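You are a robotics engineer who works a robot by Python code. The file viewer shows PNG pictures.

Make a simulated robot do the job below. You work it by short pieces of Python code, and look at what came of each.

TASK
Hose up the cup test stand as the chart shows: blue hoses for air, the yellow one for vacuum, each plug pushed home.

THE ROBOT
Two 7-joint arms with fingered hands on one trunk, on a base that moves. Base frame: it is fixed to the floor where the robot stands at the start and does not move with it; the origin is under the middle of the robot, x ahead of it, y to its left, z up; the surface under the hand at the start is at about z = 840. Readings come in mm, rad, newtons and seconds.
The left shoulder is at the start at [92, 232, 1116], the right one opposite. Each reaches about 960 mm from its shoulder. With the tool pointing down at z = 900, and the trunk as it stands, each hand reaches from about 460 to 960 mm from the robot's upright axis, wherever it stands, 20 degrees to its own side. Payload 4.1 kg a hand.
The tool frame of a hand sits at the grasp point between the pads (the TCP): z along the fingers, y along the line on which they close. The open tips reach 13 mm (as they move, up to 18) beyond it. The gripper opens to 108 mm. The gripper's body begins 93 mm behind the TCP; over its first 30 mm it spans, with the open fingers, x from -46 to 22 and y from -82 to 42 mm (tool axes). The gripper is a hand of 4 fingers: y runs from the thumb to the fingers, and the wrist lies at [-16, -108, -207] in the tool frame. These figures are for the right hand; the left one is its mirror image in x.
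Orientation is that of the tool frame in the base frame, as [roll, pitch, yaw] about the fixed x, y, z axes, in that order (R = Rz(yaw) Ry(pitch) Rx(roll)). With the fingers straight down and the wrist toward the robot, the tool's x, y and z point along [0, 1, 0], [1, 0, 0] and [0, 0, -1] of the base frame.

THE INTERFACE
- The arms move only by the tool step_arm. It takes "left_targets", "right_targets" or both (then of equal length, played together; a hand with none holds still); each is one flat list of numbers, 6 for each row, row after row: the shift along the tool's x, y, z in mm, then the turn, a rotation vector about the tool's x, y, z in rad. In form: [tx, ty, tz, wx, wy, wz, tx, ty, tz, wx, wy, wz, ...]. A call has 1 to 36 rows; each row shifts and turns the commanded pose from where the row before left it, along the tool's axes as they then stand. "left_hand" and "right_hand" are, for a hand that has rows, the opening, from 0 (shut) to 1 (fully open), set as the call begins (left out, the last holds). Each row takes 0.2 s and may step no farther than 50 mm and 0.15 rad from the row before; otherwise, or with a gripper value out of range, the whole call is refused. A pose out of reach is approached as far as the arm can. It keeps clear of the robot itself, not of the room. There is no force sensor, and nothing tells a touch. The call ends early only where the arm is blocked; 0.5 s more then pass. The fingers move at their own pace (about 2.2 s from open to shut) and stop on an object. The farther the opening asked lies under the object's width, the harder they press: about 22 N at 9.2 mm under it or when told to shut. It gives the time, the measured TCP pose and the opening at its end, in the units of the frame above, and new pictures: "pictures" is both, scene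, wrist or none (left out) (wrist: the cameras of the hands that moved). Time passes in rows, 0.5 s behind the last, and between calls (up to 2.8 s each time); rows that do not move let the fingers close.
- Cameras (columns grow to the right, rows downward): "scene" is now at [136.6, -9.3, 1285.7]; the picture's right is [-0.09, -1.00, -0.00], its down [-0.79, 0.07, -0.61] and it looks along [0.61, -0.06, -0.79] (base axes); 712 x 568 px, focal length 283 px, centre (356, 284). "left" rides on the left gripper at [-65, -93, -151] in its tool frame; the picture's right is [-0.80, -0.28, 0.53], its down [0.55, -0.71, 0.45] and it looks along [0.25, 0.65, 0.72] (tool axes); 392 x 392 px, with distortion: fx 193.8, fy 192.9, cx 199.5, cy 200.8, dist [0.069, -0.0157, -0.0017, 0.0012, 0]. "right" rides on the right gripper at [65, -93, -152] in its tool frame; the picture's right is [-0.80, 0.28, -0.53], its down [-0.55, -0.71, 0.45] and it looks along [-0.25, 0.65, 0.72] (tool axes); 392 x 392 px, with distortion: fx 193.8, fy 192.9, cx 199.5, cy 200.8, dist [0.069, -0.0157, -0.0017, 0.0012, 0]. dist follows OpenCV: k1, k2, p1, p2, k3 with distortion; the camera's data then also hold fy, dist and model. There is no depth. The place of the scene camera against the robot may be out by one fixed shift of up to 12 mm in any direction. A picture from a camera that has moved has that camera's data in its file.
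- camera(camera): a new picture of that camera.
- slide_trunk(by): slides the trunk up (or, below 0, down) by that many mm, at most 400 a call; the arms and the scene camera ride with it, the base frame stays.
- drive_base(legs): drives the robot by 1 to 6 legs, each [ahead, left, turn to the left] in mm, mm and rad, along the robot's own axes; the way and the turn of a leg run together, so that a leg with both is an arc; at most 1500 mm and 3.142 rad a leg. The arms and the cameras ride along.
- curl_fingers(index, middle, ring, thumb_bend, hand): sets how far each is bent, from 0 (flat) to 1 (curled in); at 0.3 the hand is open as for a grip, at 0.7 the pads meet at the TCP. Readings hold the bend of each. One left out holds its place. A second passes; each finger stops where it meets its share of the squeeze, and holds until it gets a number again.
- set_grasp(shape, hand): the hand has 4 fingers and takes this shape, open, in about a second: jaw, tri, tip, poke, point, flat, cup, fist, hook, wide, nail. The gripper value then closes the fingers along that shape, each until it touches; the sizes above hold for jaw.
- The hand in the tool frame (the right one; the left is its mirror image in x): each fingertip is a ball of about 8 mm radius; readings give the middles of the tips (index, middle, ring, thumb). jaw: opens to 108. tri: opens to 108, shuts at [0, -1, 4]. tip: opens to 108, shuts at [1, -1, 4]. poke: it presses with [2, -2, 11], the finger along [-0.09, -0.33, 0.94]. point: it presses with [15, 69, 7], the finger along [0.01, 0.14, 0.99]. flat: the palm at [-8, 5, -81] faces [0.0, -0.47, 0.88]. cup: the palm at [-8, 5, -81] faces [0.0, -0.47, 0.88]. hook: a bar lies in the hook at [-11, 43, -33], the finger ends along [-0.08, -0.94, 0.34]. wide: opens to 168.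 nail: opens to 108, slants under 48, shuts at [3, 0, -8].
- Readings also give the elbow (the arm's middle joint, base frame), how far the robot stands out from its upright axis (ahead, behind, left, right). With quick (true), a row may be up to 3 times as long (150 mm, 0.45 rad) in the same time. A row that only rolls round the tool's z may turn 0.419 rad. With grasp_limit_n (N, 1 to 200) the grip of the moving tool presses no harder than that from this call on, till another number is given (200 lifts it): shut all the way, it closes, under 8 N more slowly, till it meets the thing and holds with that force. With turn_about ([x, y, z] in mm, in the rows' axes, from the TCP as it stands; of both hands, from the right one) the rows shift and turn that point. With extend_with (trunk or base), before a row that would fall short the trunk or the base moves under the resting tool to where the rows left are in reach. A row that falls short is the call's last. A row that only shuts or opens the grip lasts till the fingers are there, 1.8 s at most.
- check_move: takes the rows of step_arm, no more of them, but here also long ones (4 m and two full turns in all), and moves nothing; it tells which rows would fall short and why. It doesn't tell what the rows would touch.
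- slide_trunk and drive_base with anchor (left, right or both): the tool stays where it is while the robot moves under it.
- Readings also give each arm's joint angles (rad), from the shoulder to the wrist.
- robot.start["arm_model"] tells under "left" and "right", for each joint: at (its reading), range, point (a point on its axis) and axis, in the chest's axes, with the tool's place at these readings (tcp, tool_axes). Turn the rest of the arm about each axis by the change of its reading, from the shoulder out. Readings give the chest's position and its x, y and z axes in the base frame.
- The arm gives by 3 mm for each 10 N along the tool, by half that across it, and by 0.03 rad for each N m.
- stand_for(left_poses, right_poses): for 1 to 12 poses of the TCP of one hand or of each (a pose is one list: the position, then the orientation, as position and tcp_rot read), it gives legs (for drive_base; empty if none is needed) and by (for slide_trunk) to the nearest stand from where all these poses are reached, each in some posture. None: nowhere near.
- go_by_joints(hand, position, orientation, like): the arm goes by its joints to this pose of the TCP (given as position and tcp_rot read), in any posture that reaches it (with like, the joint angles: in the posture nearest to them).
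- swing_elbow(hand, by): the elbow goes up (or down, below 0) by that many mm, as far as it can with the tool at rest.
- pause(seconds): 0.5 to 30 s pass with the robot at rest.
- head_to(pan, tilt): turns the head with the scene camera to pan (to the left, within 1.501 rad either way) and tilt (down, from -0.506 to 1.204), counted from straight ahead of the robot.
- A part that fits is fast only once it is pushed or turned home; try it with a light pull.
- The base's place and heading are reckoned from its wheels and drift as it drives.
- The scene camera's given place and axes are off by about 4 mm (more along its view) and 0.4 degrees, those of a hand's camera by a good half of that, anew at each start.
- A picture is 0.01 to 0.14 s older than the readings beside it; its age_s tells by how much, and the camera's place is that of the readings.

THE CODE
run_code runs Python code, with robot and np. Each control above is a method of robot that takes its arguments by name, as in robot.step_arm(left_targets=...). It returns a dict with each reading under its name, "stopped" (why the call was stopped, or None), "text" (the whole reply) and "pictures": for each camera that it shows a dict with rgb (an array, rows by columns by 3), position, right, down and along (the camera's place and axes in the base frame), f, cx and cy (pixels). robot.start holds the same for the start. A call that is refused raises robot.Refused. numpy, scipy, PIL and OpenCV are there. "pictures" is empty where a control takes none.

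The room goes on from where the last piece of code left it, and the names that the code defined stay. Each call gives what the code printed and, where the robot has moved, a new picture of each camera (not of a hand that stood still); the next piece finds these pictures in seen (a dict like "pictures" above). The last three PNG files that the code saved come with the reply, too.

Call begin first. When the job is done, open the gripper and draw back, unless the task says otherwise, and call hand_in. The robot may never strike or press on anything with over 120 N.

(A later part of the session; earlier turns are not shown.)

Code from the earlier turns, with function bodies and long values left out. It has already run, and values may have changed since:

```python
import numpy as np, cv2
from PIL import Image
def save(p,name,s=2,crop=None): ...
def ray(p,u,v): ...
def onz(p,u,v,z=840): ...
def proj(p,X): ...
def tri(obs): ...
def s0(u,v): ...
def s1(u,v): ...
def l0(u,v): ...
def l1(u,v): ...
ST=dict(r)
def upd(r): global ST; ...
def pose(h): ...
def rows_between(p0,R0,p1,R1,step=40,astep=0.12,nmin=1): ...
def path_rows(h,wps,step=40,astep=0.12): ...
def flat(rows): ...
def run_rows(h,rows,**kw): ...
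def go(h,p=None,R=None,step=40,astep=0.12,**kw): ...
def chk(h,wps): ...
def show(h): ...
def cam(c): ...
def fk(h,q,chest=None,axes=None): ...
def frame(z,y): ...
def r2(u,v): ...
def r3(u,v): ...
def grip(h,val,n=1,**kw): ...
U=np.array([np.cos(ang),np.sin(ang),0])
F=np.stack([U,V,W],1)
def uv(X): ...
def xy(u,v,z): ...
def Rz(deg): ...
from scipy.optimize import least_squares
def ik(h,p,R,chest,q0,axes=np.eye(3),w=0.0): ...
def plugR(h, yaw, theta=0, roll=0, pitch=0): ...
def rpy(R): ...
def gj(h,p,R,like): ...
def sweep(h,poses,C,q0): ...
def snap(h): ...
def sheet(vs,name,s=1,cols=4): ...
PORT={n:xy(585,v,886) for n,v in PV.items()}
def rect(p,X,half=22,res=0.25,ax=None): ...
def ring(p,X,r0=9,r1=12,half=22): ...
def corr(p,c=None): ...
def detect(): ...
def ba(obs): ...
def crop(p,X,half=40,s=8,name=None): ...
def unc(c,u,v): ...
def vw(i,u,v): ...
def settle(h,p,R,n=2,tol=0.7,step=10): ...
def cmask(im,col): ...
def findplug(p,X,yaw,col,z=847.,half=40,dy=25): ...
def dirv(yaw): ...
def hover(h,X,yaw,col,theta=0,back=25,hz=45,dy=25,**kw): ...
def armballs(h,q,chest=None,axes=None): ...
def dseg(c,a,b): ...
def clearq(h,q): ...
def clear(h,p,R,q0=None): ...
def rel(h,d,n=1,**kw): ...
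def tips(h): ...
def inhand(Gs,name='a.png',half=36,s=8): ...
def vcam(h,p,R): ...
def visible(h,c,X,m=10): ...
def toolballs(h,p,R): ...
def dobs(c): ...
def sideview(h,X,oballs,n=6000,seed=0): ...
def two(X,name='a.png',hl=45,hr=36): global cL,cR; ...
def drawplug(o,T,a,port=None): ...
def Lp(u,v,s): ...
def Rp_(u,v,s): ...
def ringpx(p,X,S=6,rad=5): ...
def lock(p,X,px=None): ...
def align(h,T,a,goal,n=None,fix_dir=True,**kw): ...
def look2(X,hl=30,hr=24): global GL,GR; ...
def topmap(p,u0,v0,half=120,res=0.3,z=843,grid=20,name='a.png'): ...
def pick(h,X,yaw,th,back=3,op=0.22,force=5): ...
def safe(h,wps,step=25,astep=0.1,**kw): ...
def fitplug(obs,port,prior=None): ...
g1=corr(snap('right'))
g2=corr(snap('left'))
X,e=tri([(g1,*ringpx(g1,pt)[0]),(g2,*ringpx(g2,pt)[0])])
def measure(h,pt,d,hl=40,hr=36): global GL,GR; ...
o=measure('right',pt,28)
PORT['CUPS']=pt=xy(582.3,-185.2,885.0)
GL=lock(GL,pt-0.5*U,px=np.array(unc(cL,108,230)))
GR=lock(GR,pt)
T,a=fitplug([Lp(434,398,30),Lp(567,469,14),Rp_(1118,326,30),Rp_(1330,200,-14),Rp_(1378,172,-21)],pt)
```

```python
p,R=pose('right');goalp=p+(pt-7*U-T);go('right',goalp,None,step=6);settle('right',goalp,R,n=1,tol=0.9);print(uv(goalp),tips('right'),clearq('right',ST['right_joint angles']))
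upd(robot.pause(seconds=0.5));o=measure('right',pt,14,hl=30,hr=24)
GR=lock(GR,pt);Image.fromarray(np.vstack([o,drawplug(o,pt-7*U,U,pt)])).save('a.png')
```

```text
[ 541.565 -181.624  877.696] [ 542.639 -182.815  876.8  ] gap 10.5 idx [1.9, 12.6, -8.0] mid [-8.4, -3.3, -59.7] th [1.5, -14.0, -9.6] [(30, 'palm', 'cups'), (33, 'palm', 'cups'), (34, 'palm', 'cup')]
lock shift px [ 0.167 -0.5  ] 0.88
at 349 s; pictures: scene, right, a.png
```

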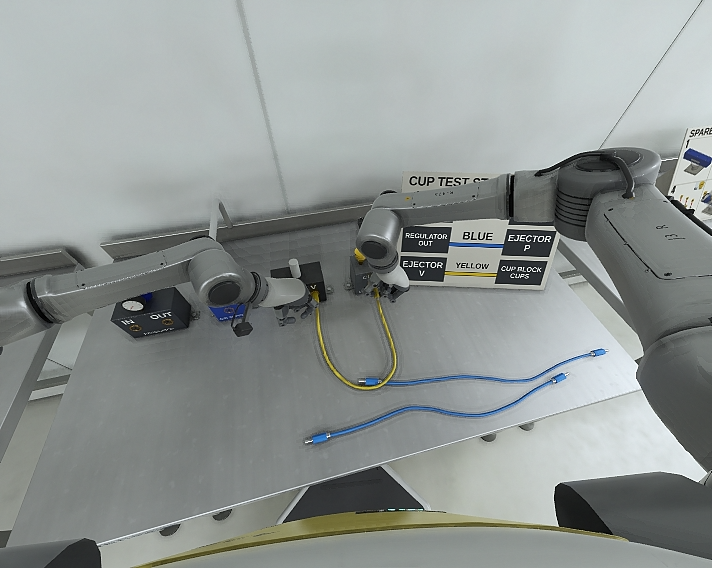

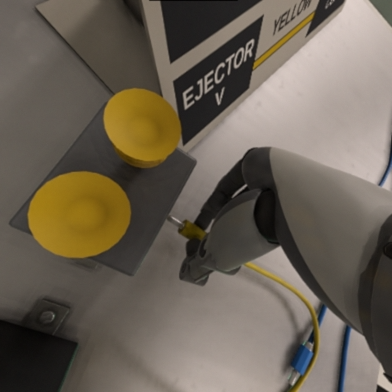

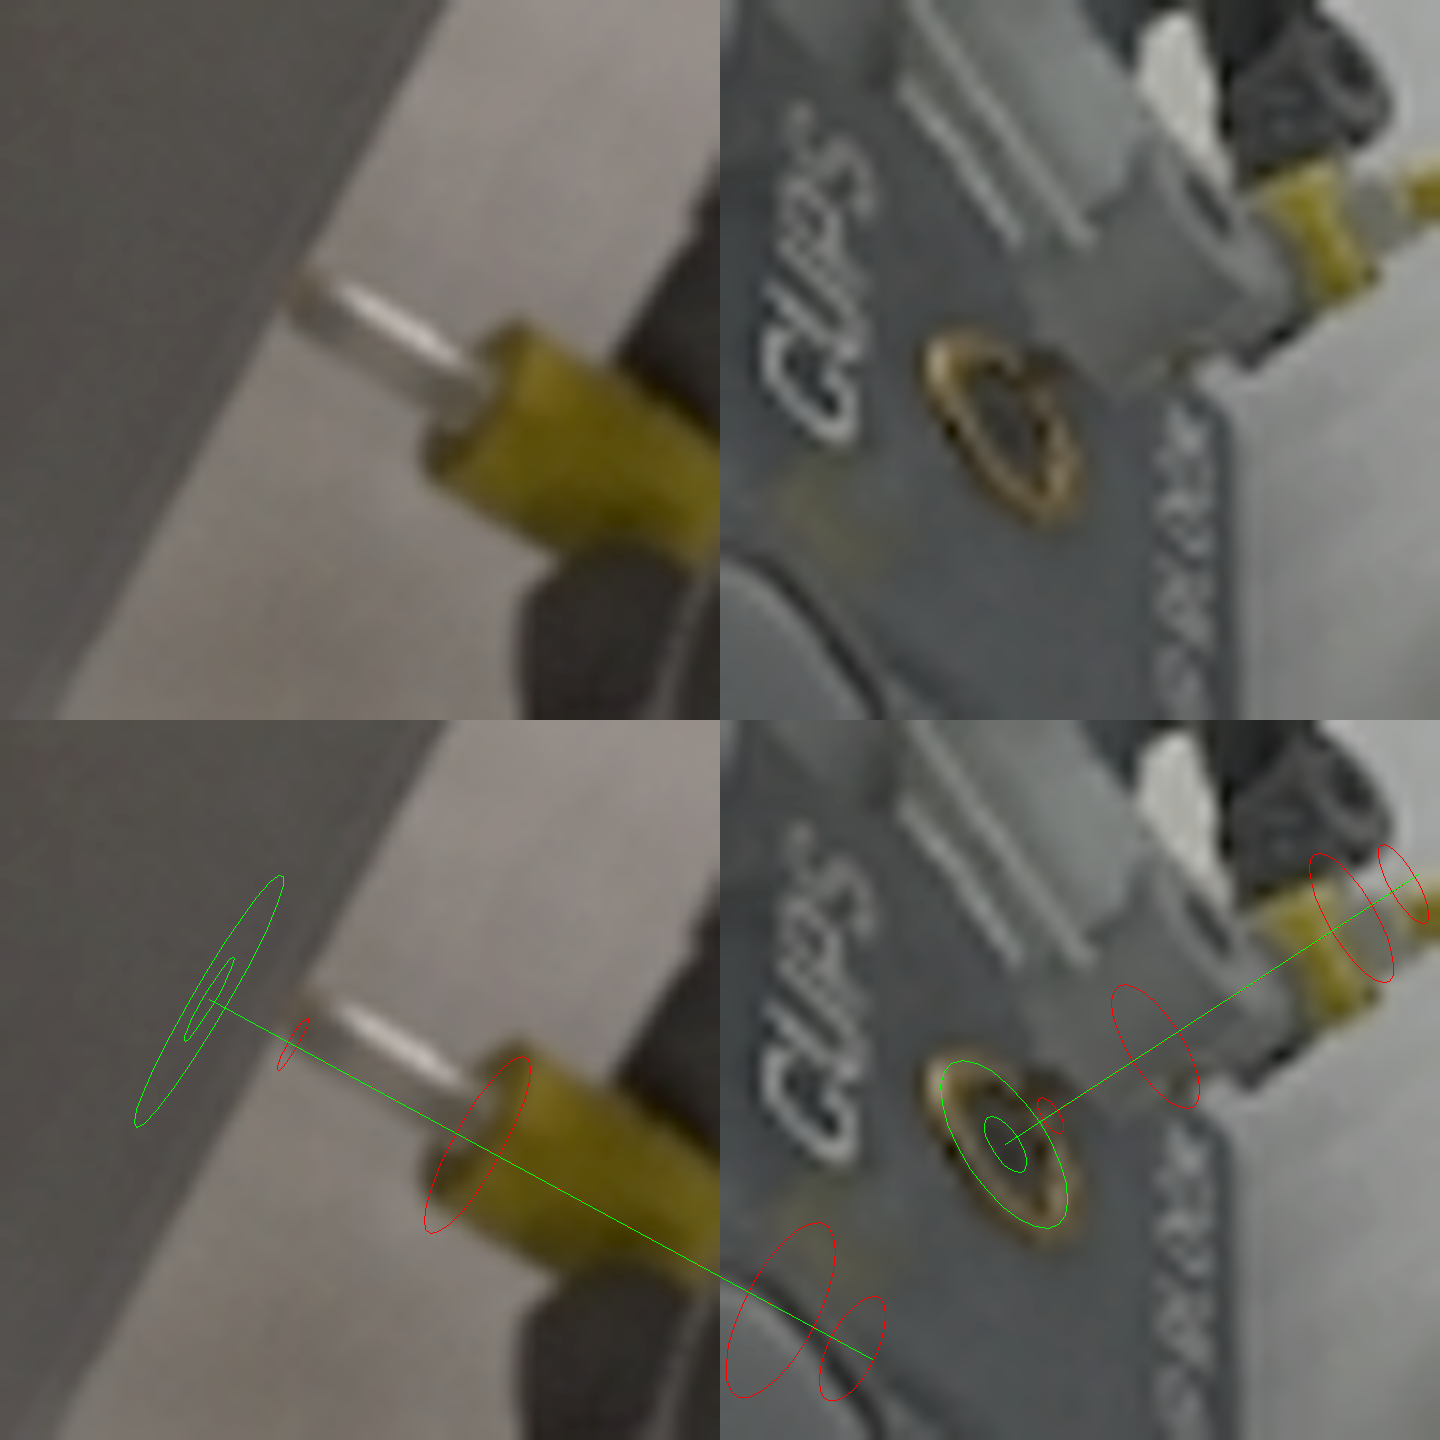

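```python
save(GL,'b.png',6,(100,130,230,290))
for q in((196.5,162),(133.5,275)):print(uv(onz(GL,*q,925)))
T,a=fitplug([Lp(297,292,30),Lp(470,398,14),Rp_(1050,378,30),Rp_(1340,228,-14),Rp_(1398,200,-21)],pt)
```

```text
[ 582.952 -228.777  925.   ]
[ 583.316 -141.217  925.   ]
tip-port [-6.042 -2.763 -0.246] yaw,pitch [-6.154  1.295] ds 0.5 res [ 0.1 -0.6 -0.1  0.5 -0.5  0.6  0.4 -0.2  0.  -0.2  0.1] in hand [34.171 -0.064 -8.328] [ 0.999  0.044 -0.027]
at 349 s; pictures: b.png
```

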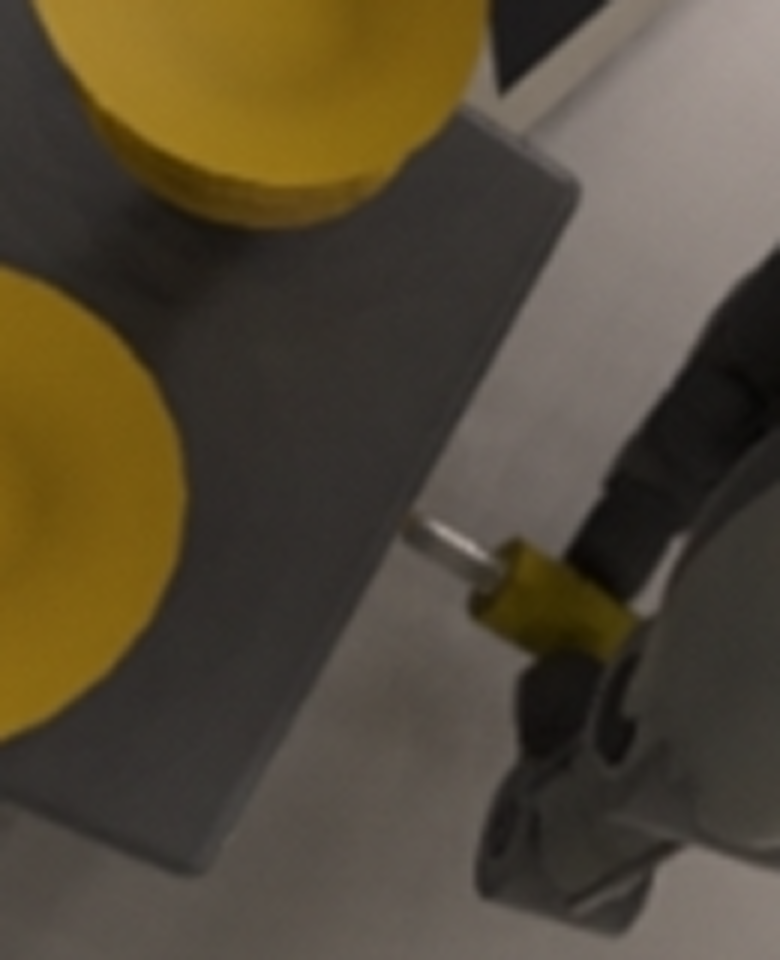

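```python
a2=a*0.7+U*0.3;a2/=np.linalg.norm(a2)
align('right',T,a2,pt-6*U);print(tips('right'))
upd(robot.pause(seconds=0.5));o=measure('right',pt,14,hl=30,hr=24)
GR=lock(GR,pt);Image.fromarray(np.vstack([o,drawplug(o,pt-6*U,U,pt)])).save('a.png')
```

```text
[ 541.273 -181.802  879.5  ] gap 10.5 idx [1.9, 12.6, -8.0] mid [-8.4, -3.3, -59.7] th [1.5, -14.0, -9.6]
lock shift px [ 0.167 -0.333] 0.83
at 354 s; pictures: scene, right, a.png
```

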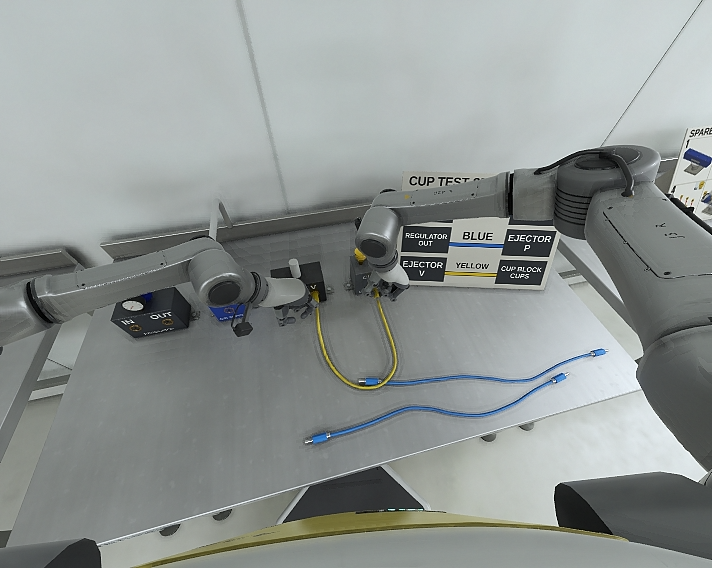

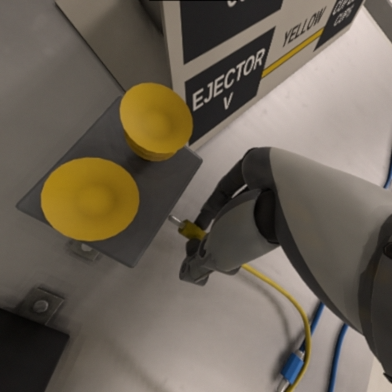

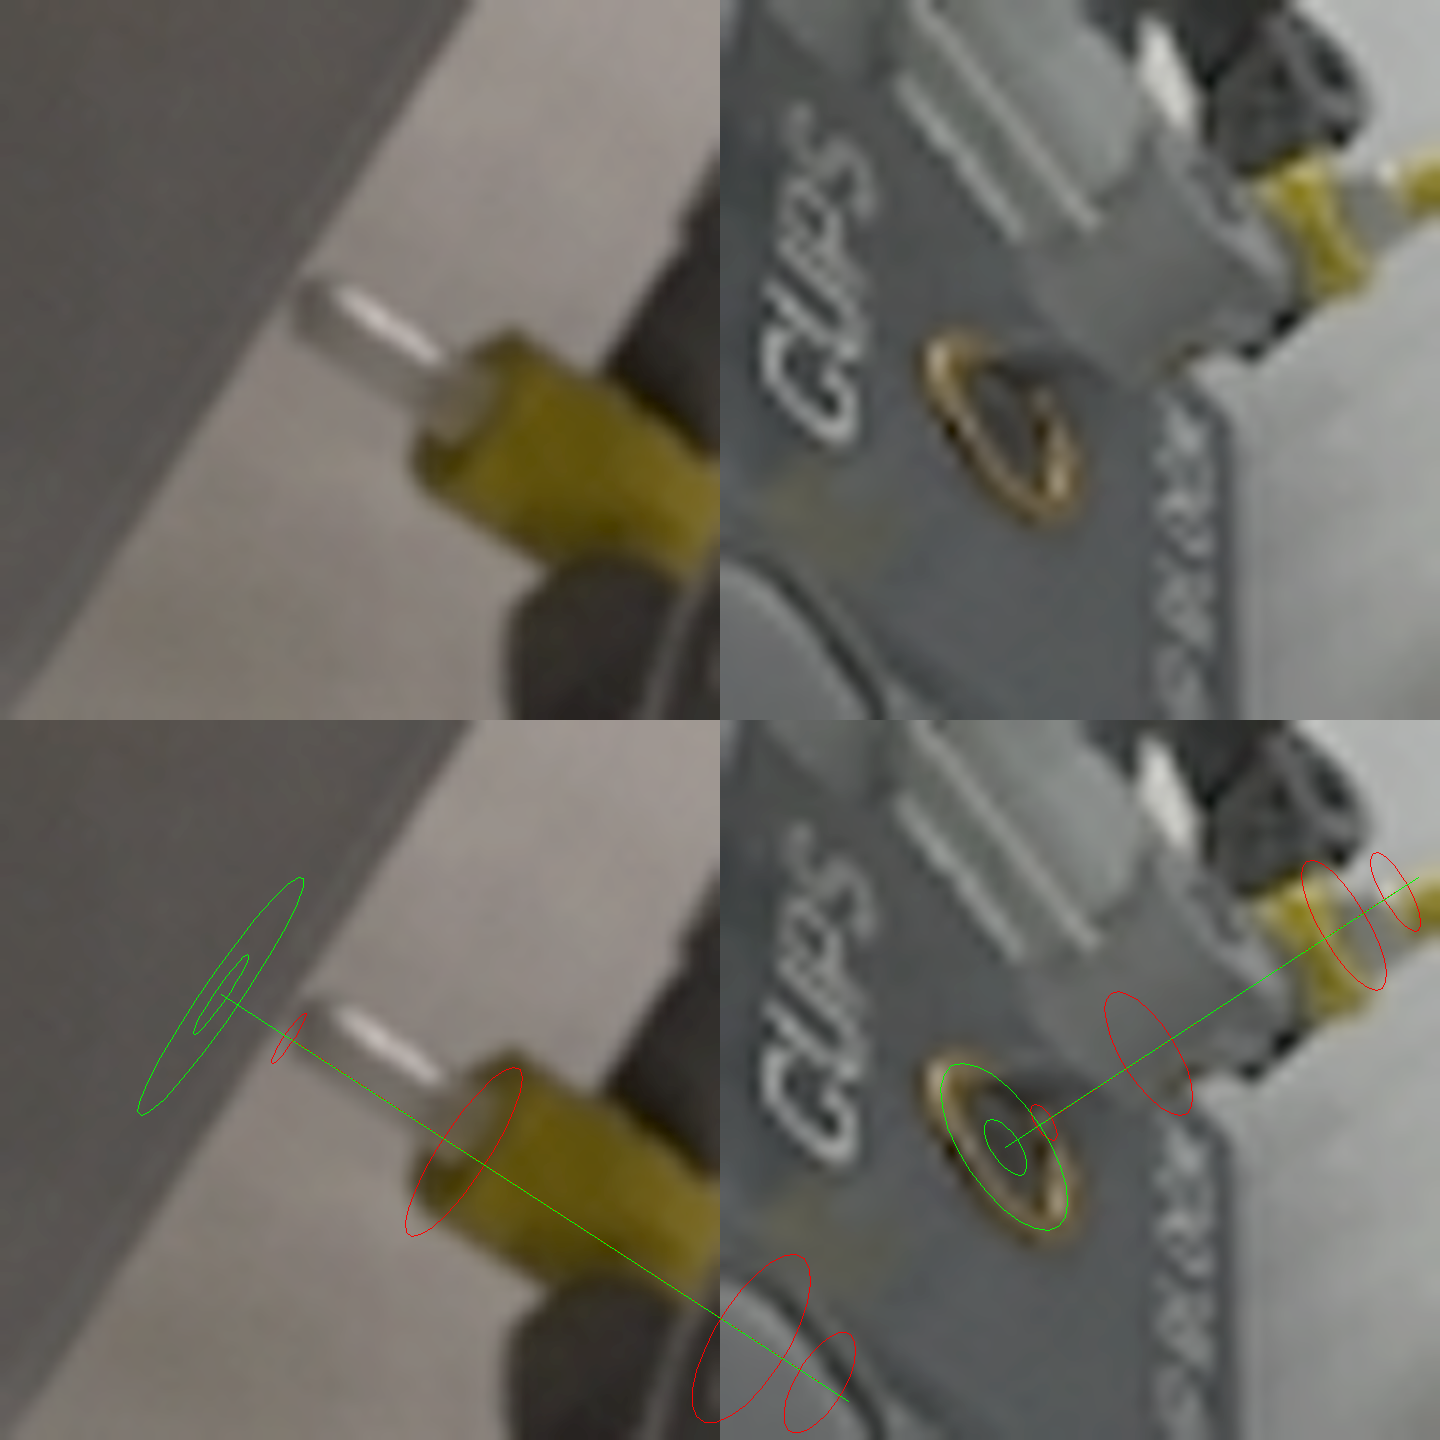

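```python
def avg(c,n=6):return np.mean([cam(c)['rgb'].astype(np.float32) for i in range(n)],0)
def enh(img,p,X,half=16,s=22,lo=None,hi=None):
    c=proj(p,X)[0];x0=int(c[0]-half);y0=int(c[1]-half);im=cv2.resize(np.ascontiguousarray(img[y0:y0+2*half,x0:x0+2*half]),None,fx=s,fy=s,interpolation=cv2.INTER_CUBIC)
    lo=np.percentile(im,1) if lo is None else lo;hi=np.percentile(im,85) if hi is None else hi
    return np.clip((im-lo)/(hi-lo)*220,0,255).astype(np.uint8),(x0,y0,s)
A1=avg('left');im,cc=enh(A1,GR,pt-10*U)
im2=im.copy();q=(proj(GR,np.array([pt,pt-30*U]))-cc[:2]+.5)*cc[2];cv2.line(im2,tuple(q[0].astype(int)),tuple(q[1].astype(int)),(0,255,0),1)
Image.fromarray(np.hstack([im,im2])).save('a.png');print(cc)
```

```text
(148, 126, 22)
at 354 s; pictures: a.png
```

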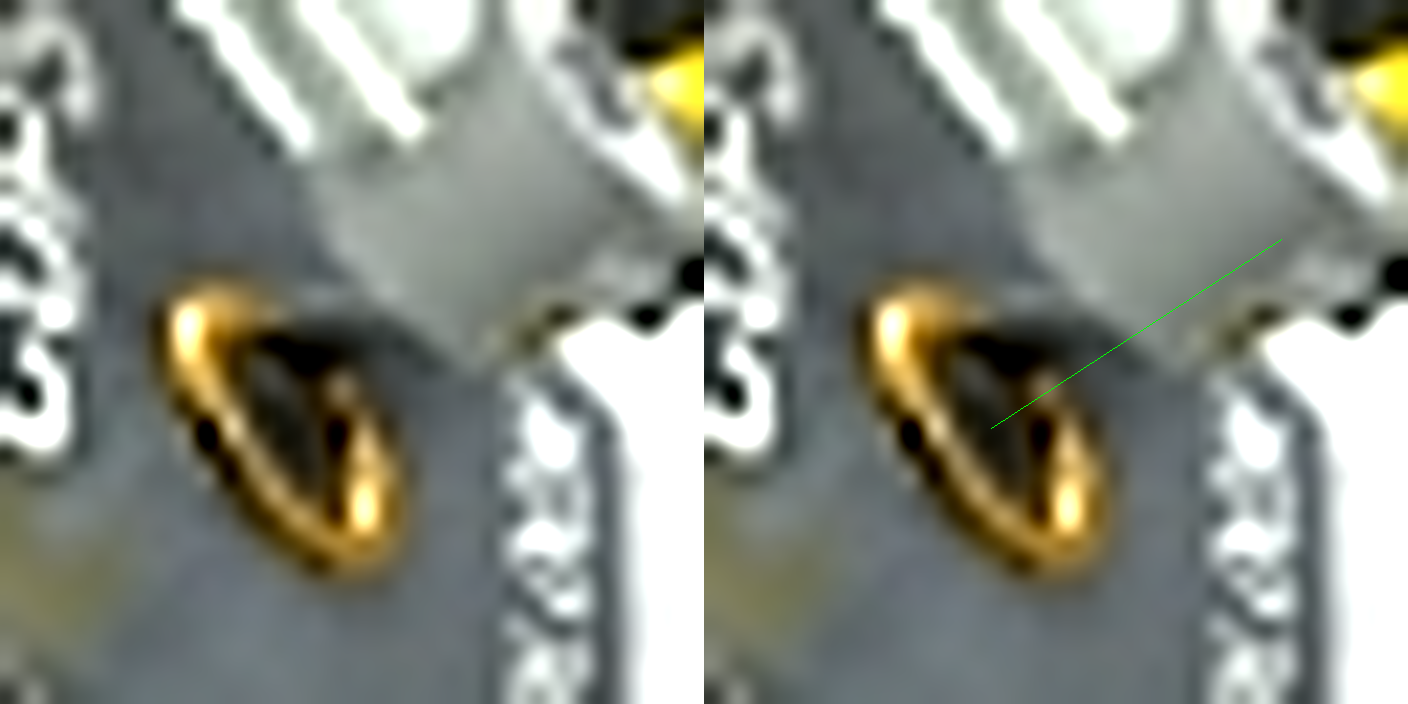

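```python
rel('right',xy(0,1.2,-3.3),n=3,right_hand=0.0,grasp_limit_n=14);print(tips('right'))
def check(h,pt,d=6):
    o=measure(h,pt,14,hl=30,hr=24);G=lock(GR,pt)
    A1=avg(GR['hand'],4);im,cc=enh(A1,G,pt-10*U,half=18,s=20)
    q=(proj(G,np.array([pt,pt-d*U,pt-40*U]))-cc[:2]+.5)*cc[2]
    cv2.line(im,tuple(q[0].astype(int)),tuple(q[2].astype(int)),(0,255,0),1);cv2.circle(im,tuple(q[1].astype(int)),3,(255,0,0),-1)
    o=drawplug(o,pt-d*U,U,pt);o[:,720:]=im;Image.fromarray(o).save('a.png');return cc
cc=check('right',pt)
```

```text
[ 540.343 -181.259  874.2  ] gap 10.1 idx [3.5, 12.0, -7.9] mid [-8.2, -2.0, -63.0] th [1.5, -14.0, -9.6]
lock shift px [ 0.333 -0.333] 0.84
at 355 s; pictures: scene, right, a.png
```

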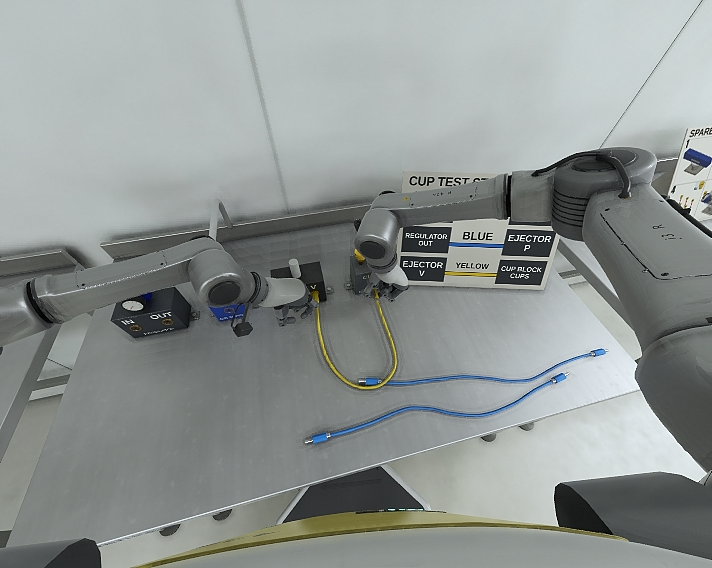

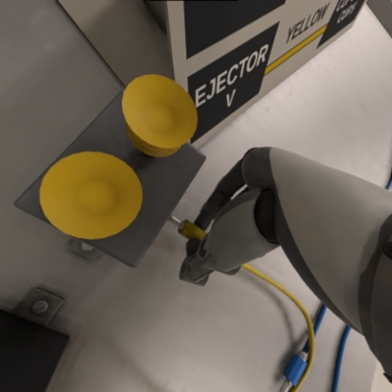

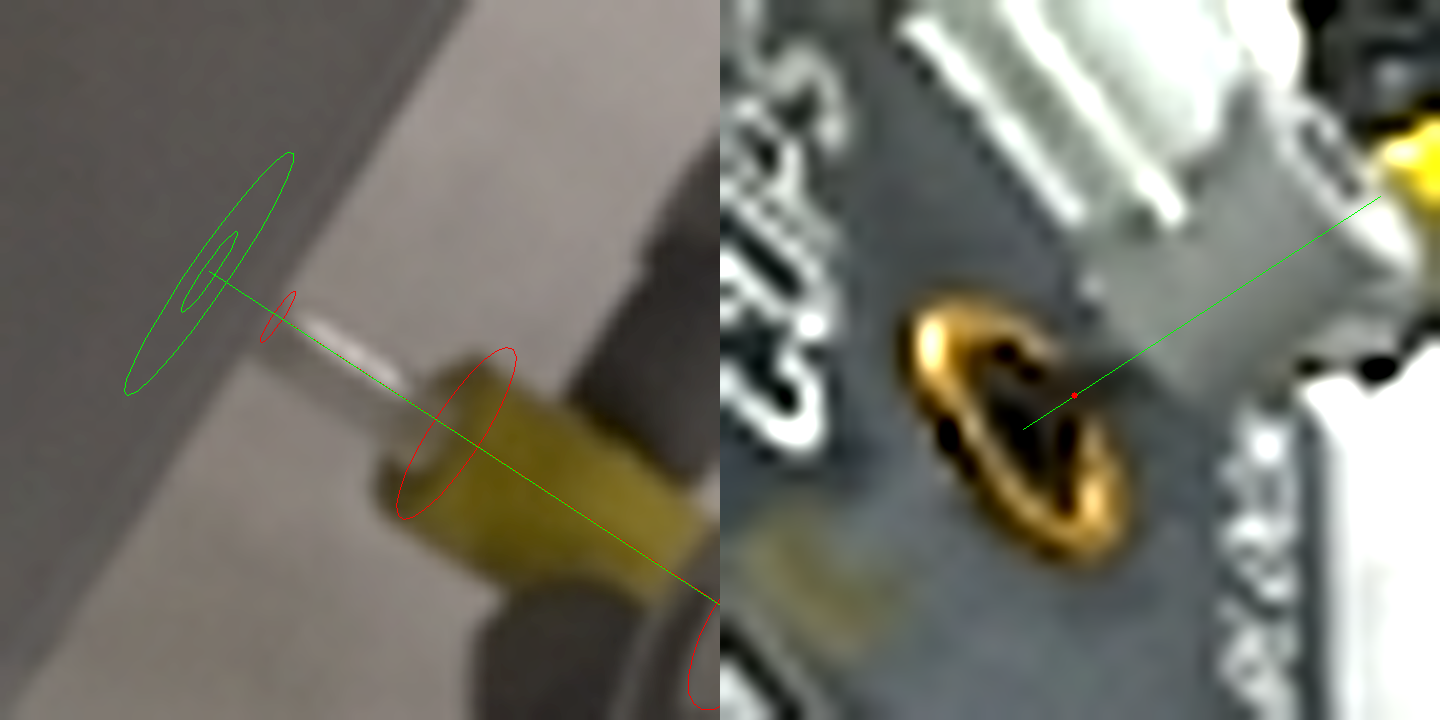

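```python
vs=[uv(onz(GL,*q,925))[1] for q in((206.5,157.5),(135.5,268))];print(vs,np.mean(vs))
tipv=uv(onz(GL,*unc(cL,266,335),885))[1];print(tipv)
dv=float(np.clip((np.mean(vs)-tipv)*0.8,-1.5,1.5));print('dv',dv)
rel('right',xy(4,dv,-0.3),n=2);ims=[look2(pt-14*U)];print(tips('right'))
rel('right',xy(7,0,0),n=5);ims.append(look2(pt-14*U));print(tips('right'))
Image.fromarray(np.hstack(ims)).save('a.png')
```

```text
[np.float64(-230.43493436459133), np.float64(-141.46925458806749)] -185.95209447632942
-183.59034419238037
dv -1.5
[ 546.12  -182.527  874.   ] gap 10.1 idx [3.5, 12.0, -7.9] mid [-8.2, -2.0, -63.0] th [1.5, -14.0, -9.6]
[ 551.029 -182.148  874.3  ] gap 8.9 idx [2.8, 11.2, -7.8] mid [-8.2, -2.0, -63.0] th [2.0, -12.0, -8.9]
at 357 s; pictures: scene, right, a.png
```

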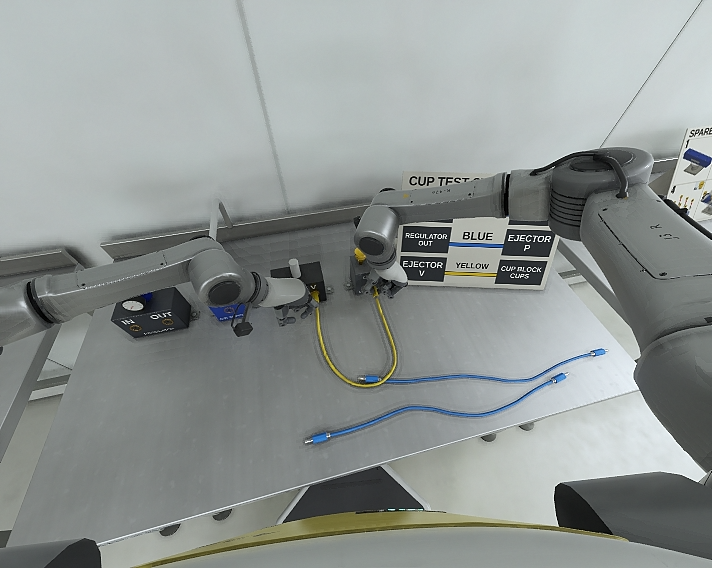

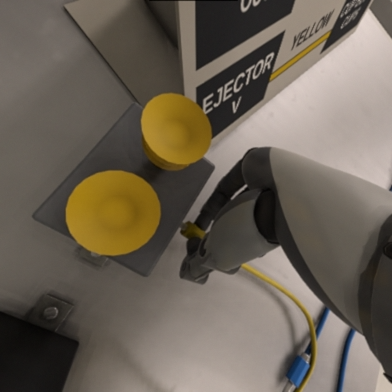

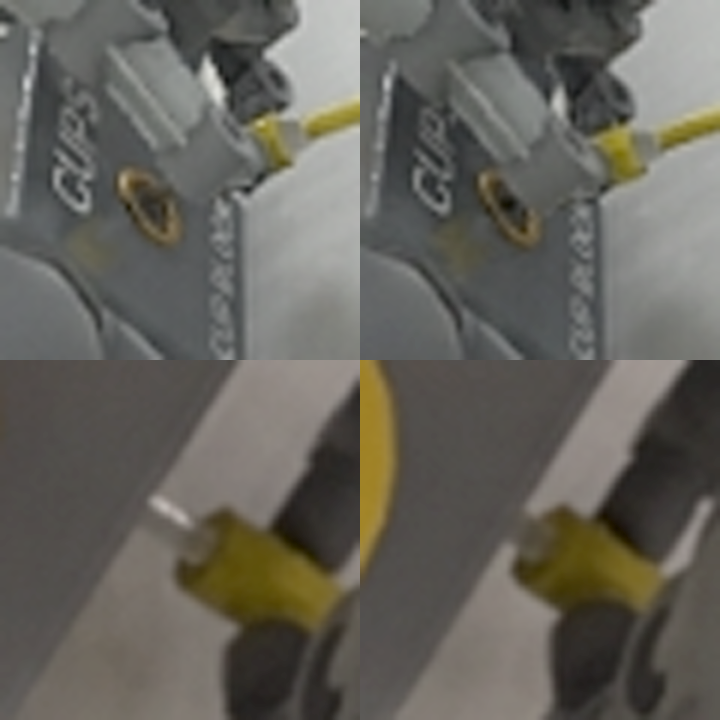

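```python
rel('right',xy(-40,0,0),n=6);print(tips('right'));upd(robot.pause(seconds=0.5));o=measure('right',pt,35,hl=45,hr=36)
```

```text
[ 511.295 -183.49   876.   ] gap 8.9 idx [2.8, 11.2, -7.8] mid [-9.3, -2.3, -63.6] th [2.2, -12.8, -9.1]
at 360 s; pictures: scene, right, a.png
```

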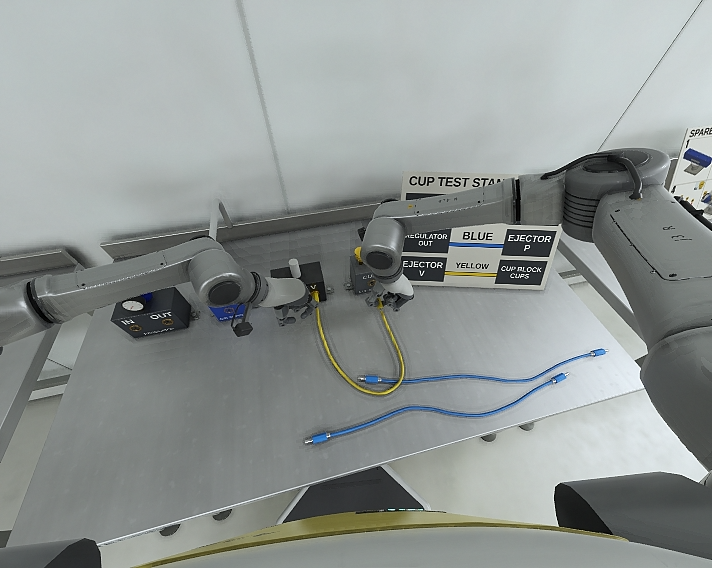

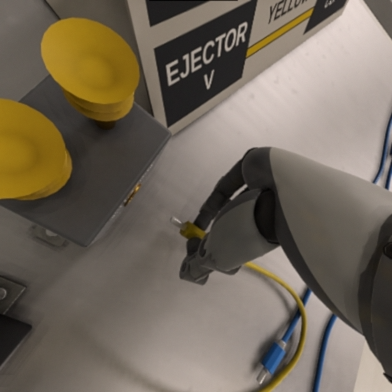

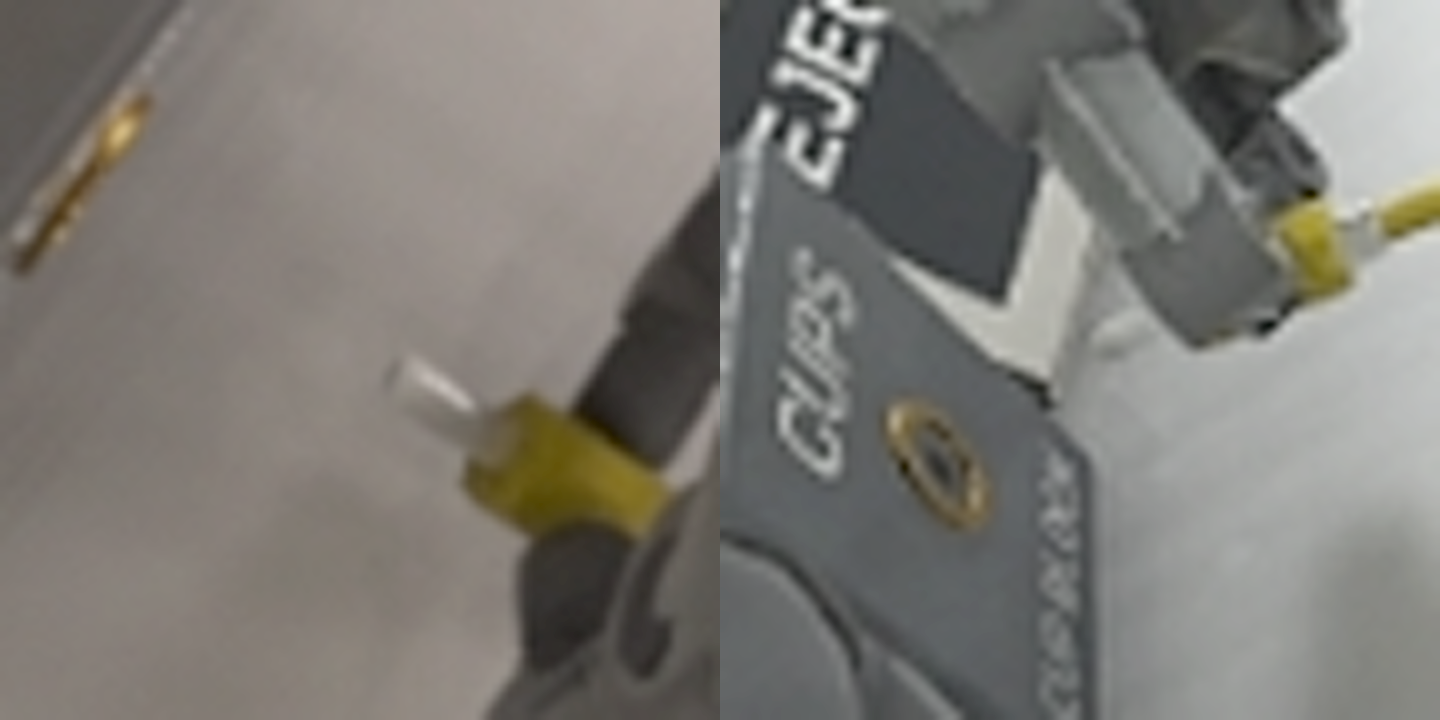

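```python
GL=lock(GL,pt-0.5*U,px=np.array(unc(cL,83,184)));GR=lock(GR,pt)
T,a=fitplug([Lp(394,372,30),Lp(500,446,14),Rp_(1100,343,30),Rp_(1330,243,-14),Rp_(1381,226,-21)],pt)
Image.fromarray(drawplug(o,T,a,pt)).save('a.png')
```

```text
lock shift px [-0.571 -0.295] 1
lock shift px [ 0.167 -0.5  ] 0.89
tip-port [-37.285  -1.028   1.772] yaw,pitch [-0.856 10.453] ds 0.7 res [-0.2 -0.3  0.2  0.2 -0.5  0.2  0.8 -0.  -0.3 -0.1  0.1] in hand [ 33.535  -1.426 -11.536] [ 0.981 -0.05  -0.186]
at 360 s; pictures: a.png
```

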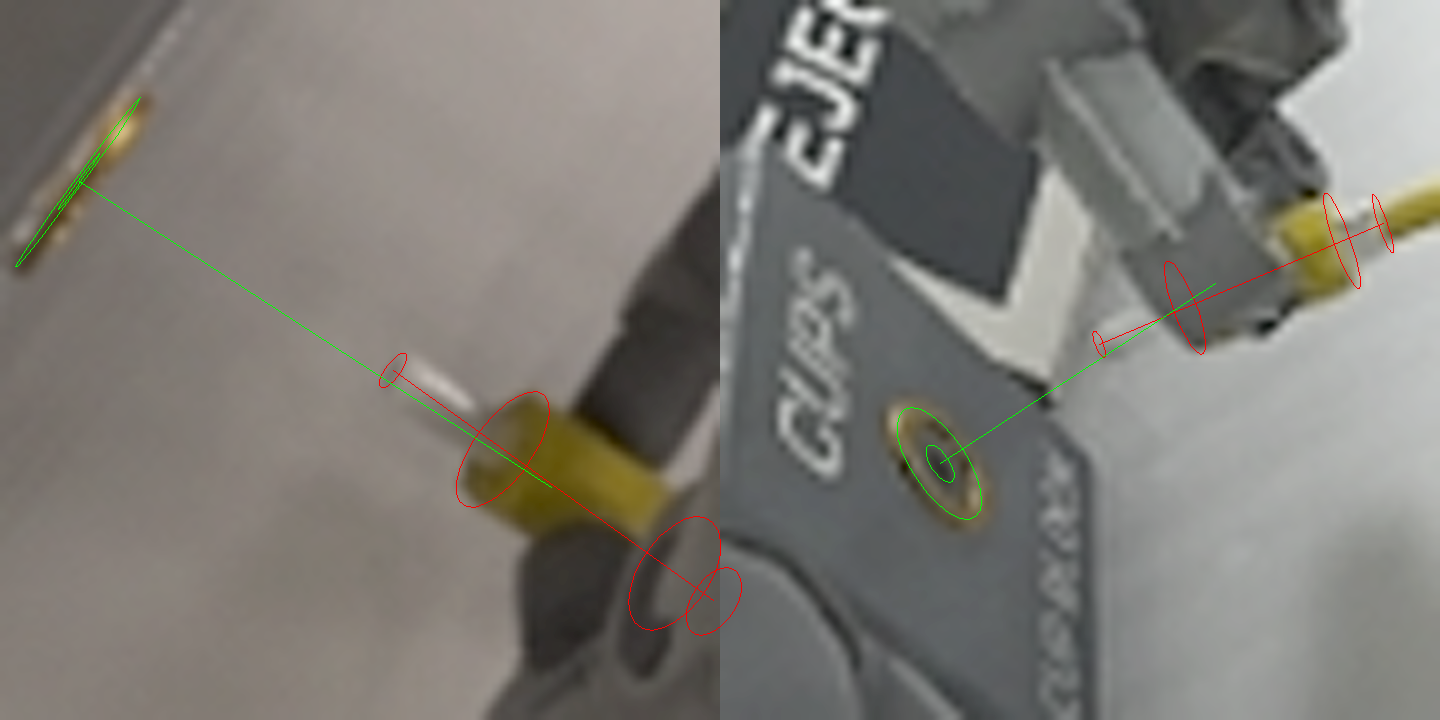

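```python
TH=18
Rk=plugR('right',8.5,TH,0)
go('right',xy(490,-185,868),plugR('right',8.5,5,0),step=10,astep=0.06)
go('right',xy(490,-185,850),Rk,step=5,astep=0.04,right_hand=0.0,grasp_limit_n=3)
go('right',xy(490,-185,839.5),Rk,step=2);print(tips('right'));upd(robot.pause(seconds=1));G0=corr(snap('right'))
grip('right',0.0,n=4,grasp_limit_n=15);print(tips('right'));G1=corr(snap('right'))
rel('right',[0,0,24],n=3);print(tips('right'));G2=corr(snap('right'));inhand([G0,G1,G2],half=30)
```

```text
[ 490.651 -184.954  840.1  ] gap 9.0 idx [2.8, 10.4, -8.9] mid [-8.9, -1.9, -57.6] th [2.1, -11.8, -8.9]
[ 490.439 -185.024  839.7  ] gap 8.0 idx [3.2, 10.3, -8.7] mid [-8.6, -2.6, -62.9] th [2.0, -11.1, -9.9]
[ 489.538 -184.283  863.2  ] gap 6.3 idx [3.2, 10.3, -8.7] mid [-8.6, -2.6, -62.9] th [2.3, -10.3, -9.0]
at 369 s; pictures: scene, right, a.png
```

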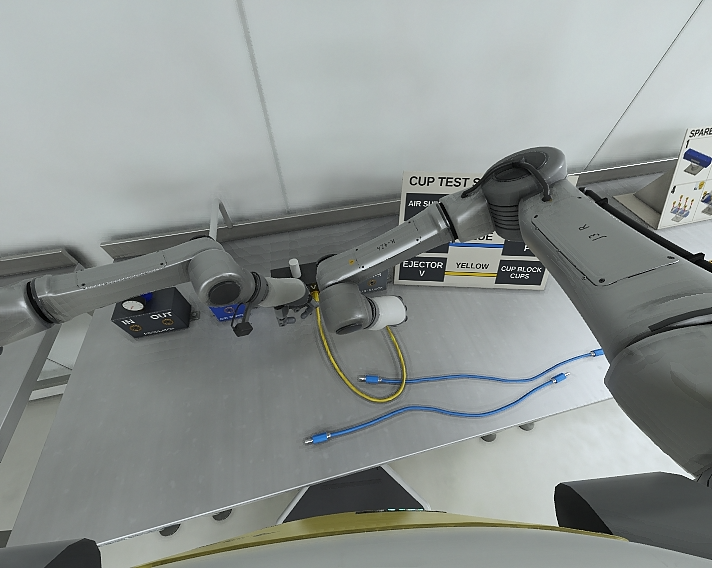

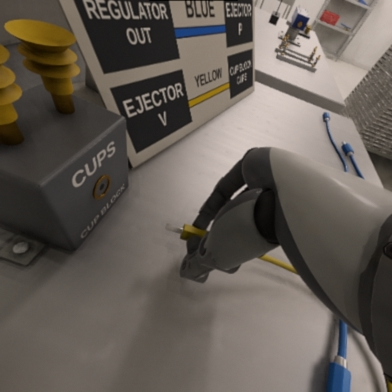

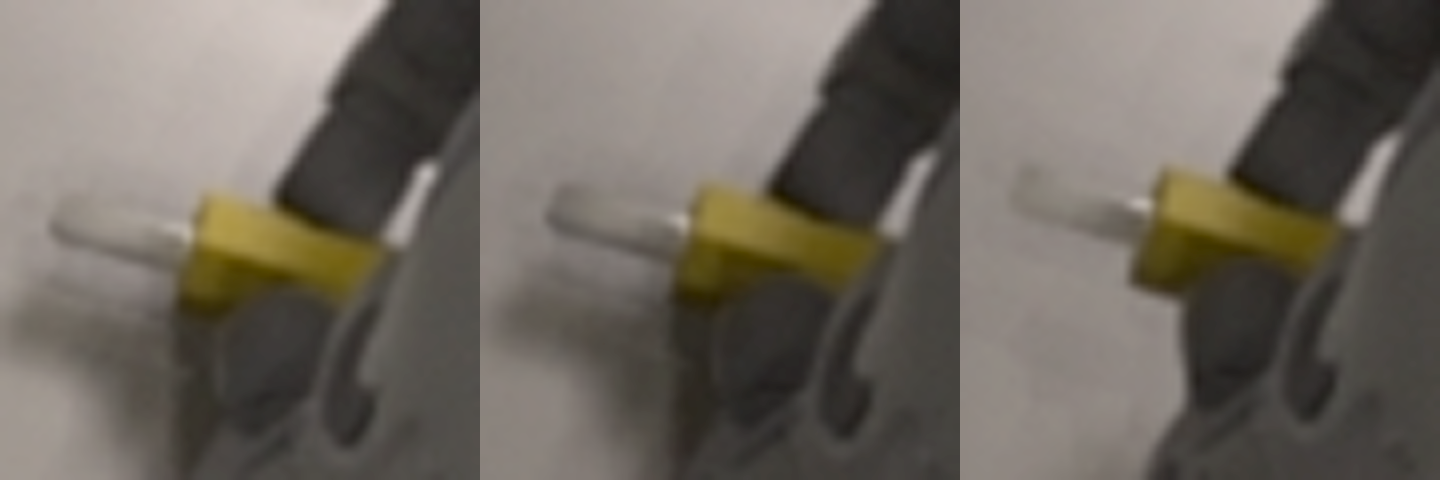

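```python
RIr=plugR('right',8.5,TH,15);TIPr=np.array([2+30*np.cos(np.radians(TH)),0,-7+30*np.sin(np.radians(TH))])
go('right',pt-30*U-RIr@TIPr,RIr,step=10,astep=0.06);print(tips('right'));upd(robot.pause(seconds=0.5));o=measure('right',pt,28,hl=40,hr=36)
```

```text
[ 522.311 -183.518  877.3  ] gap 6.4 idx [3.2, 10.3, -8.7] mid [-8.6, -2.6, -62.9] th [2.3, -10.3, -9.0]
at 371 s; pictures: scene, right, a.png
```

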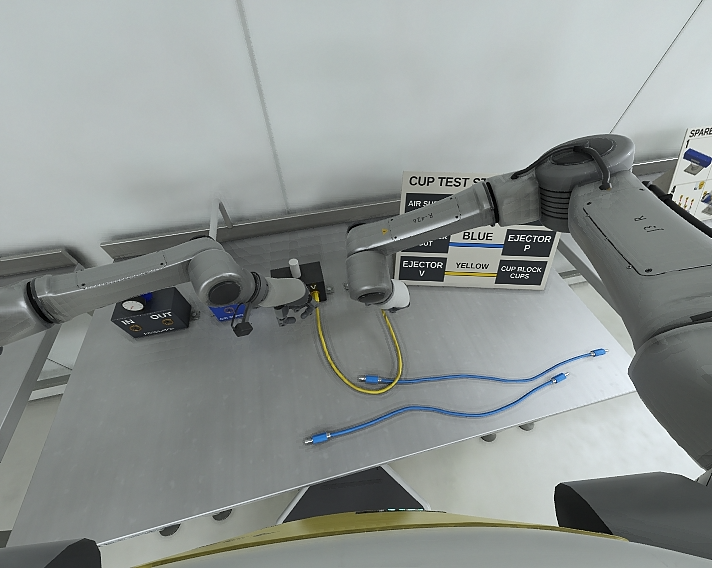

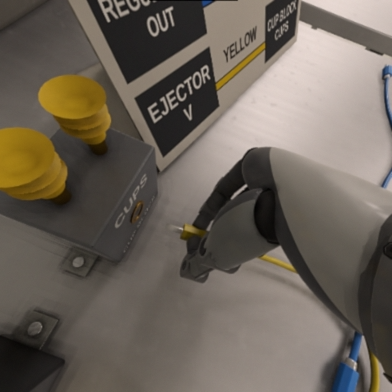

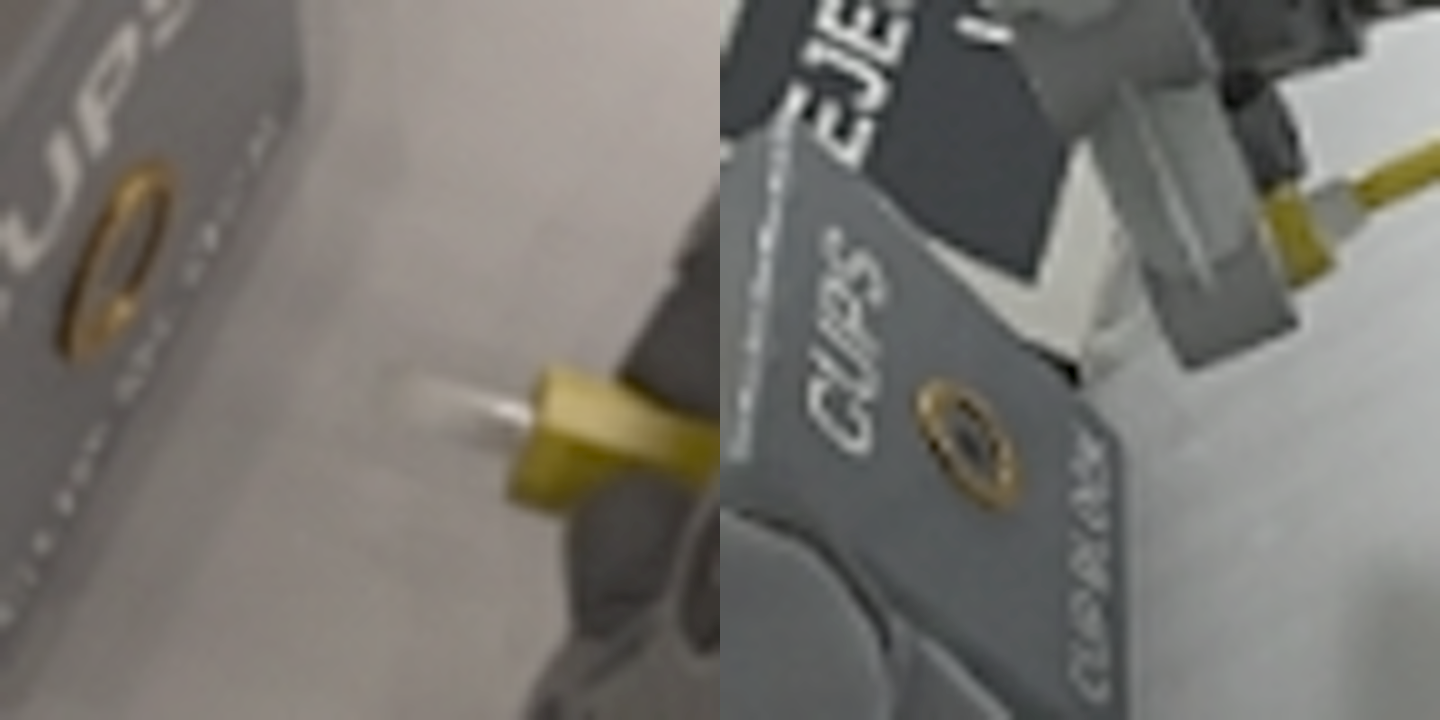

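```python
GL=lock(GL,pt);GR=lock(GR,pt)
T,a=fitplug([Lp(395,392,30),Lp(526,432,14),Rp_(1088,352,30),Rp_(1312,230,-14),Rp_(1360,203,-21)],pt)
Image.fromarray(drawplug(o,T,a,pt)).save('b.png')
align('right',T,a,pt-12*U);print(tips('right'));upd(robot.pause(seconds=0.5));o=measure('right',pt,16,hl=30,hr=24)
```

```text
lock shift px [ 0.5   -0.833] 0.79
lock shift px [ 0.167 -0.333] 0.89
tip-port [-30.577   3.5     4.026] yaw,pitch [8.073 9.701] ds 0.9 res [-1.  -0.4  1.1  0.2 -0.4  0.4  0.7 -0.3 -0.2  0.2  0.2] in hand [31.538 -5.111 -0.829] [ 0.967 -0.173  0.184]
[ 540.457 -181.175  879.5  ] gap 6.4 idx [3.2, 10.3, -8.7] mid [-8.6, -2.6, -62.9] th [2.3, -10.3, -9.0]
at 373 s; pictures: scene, right, b.png, a.png
```

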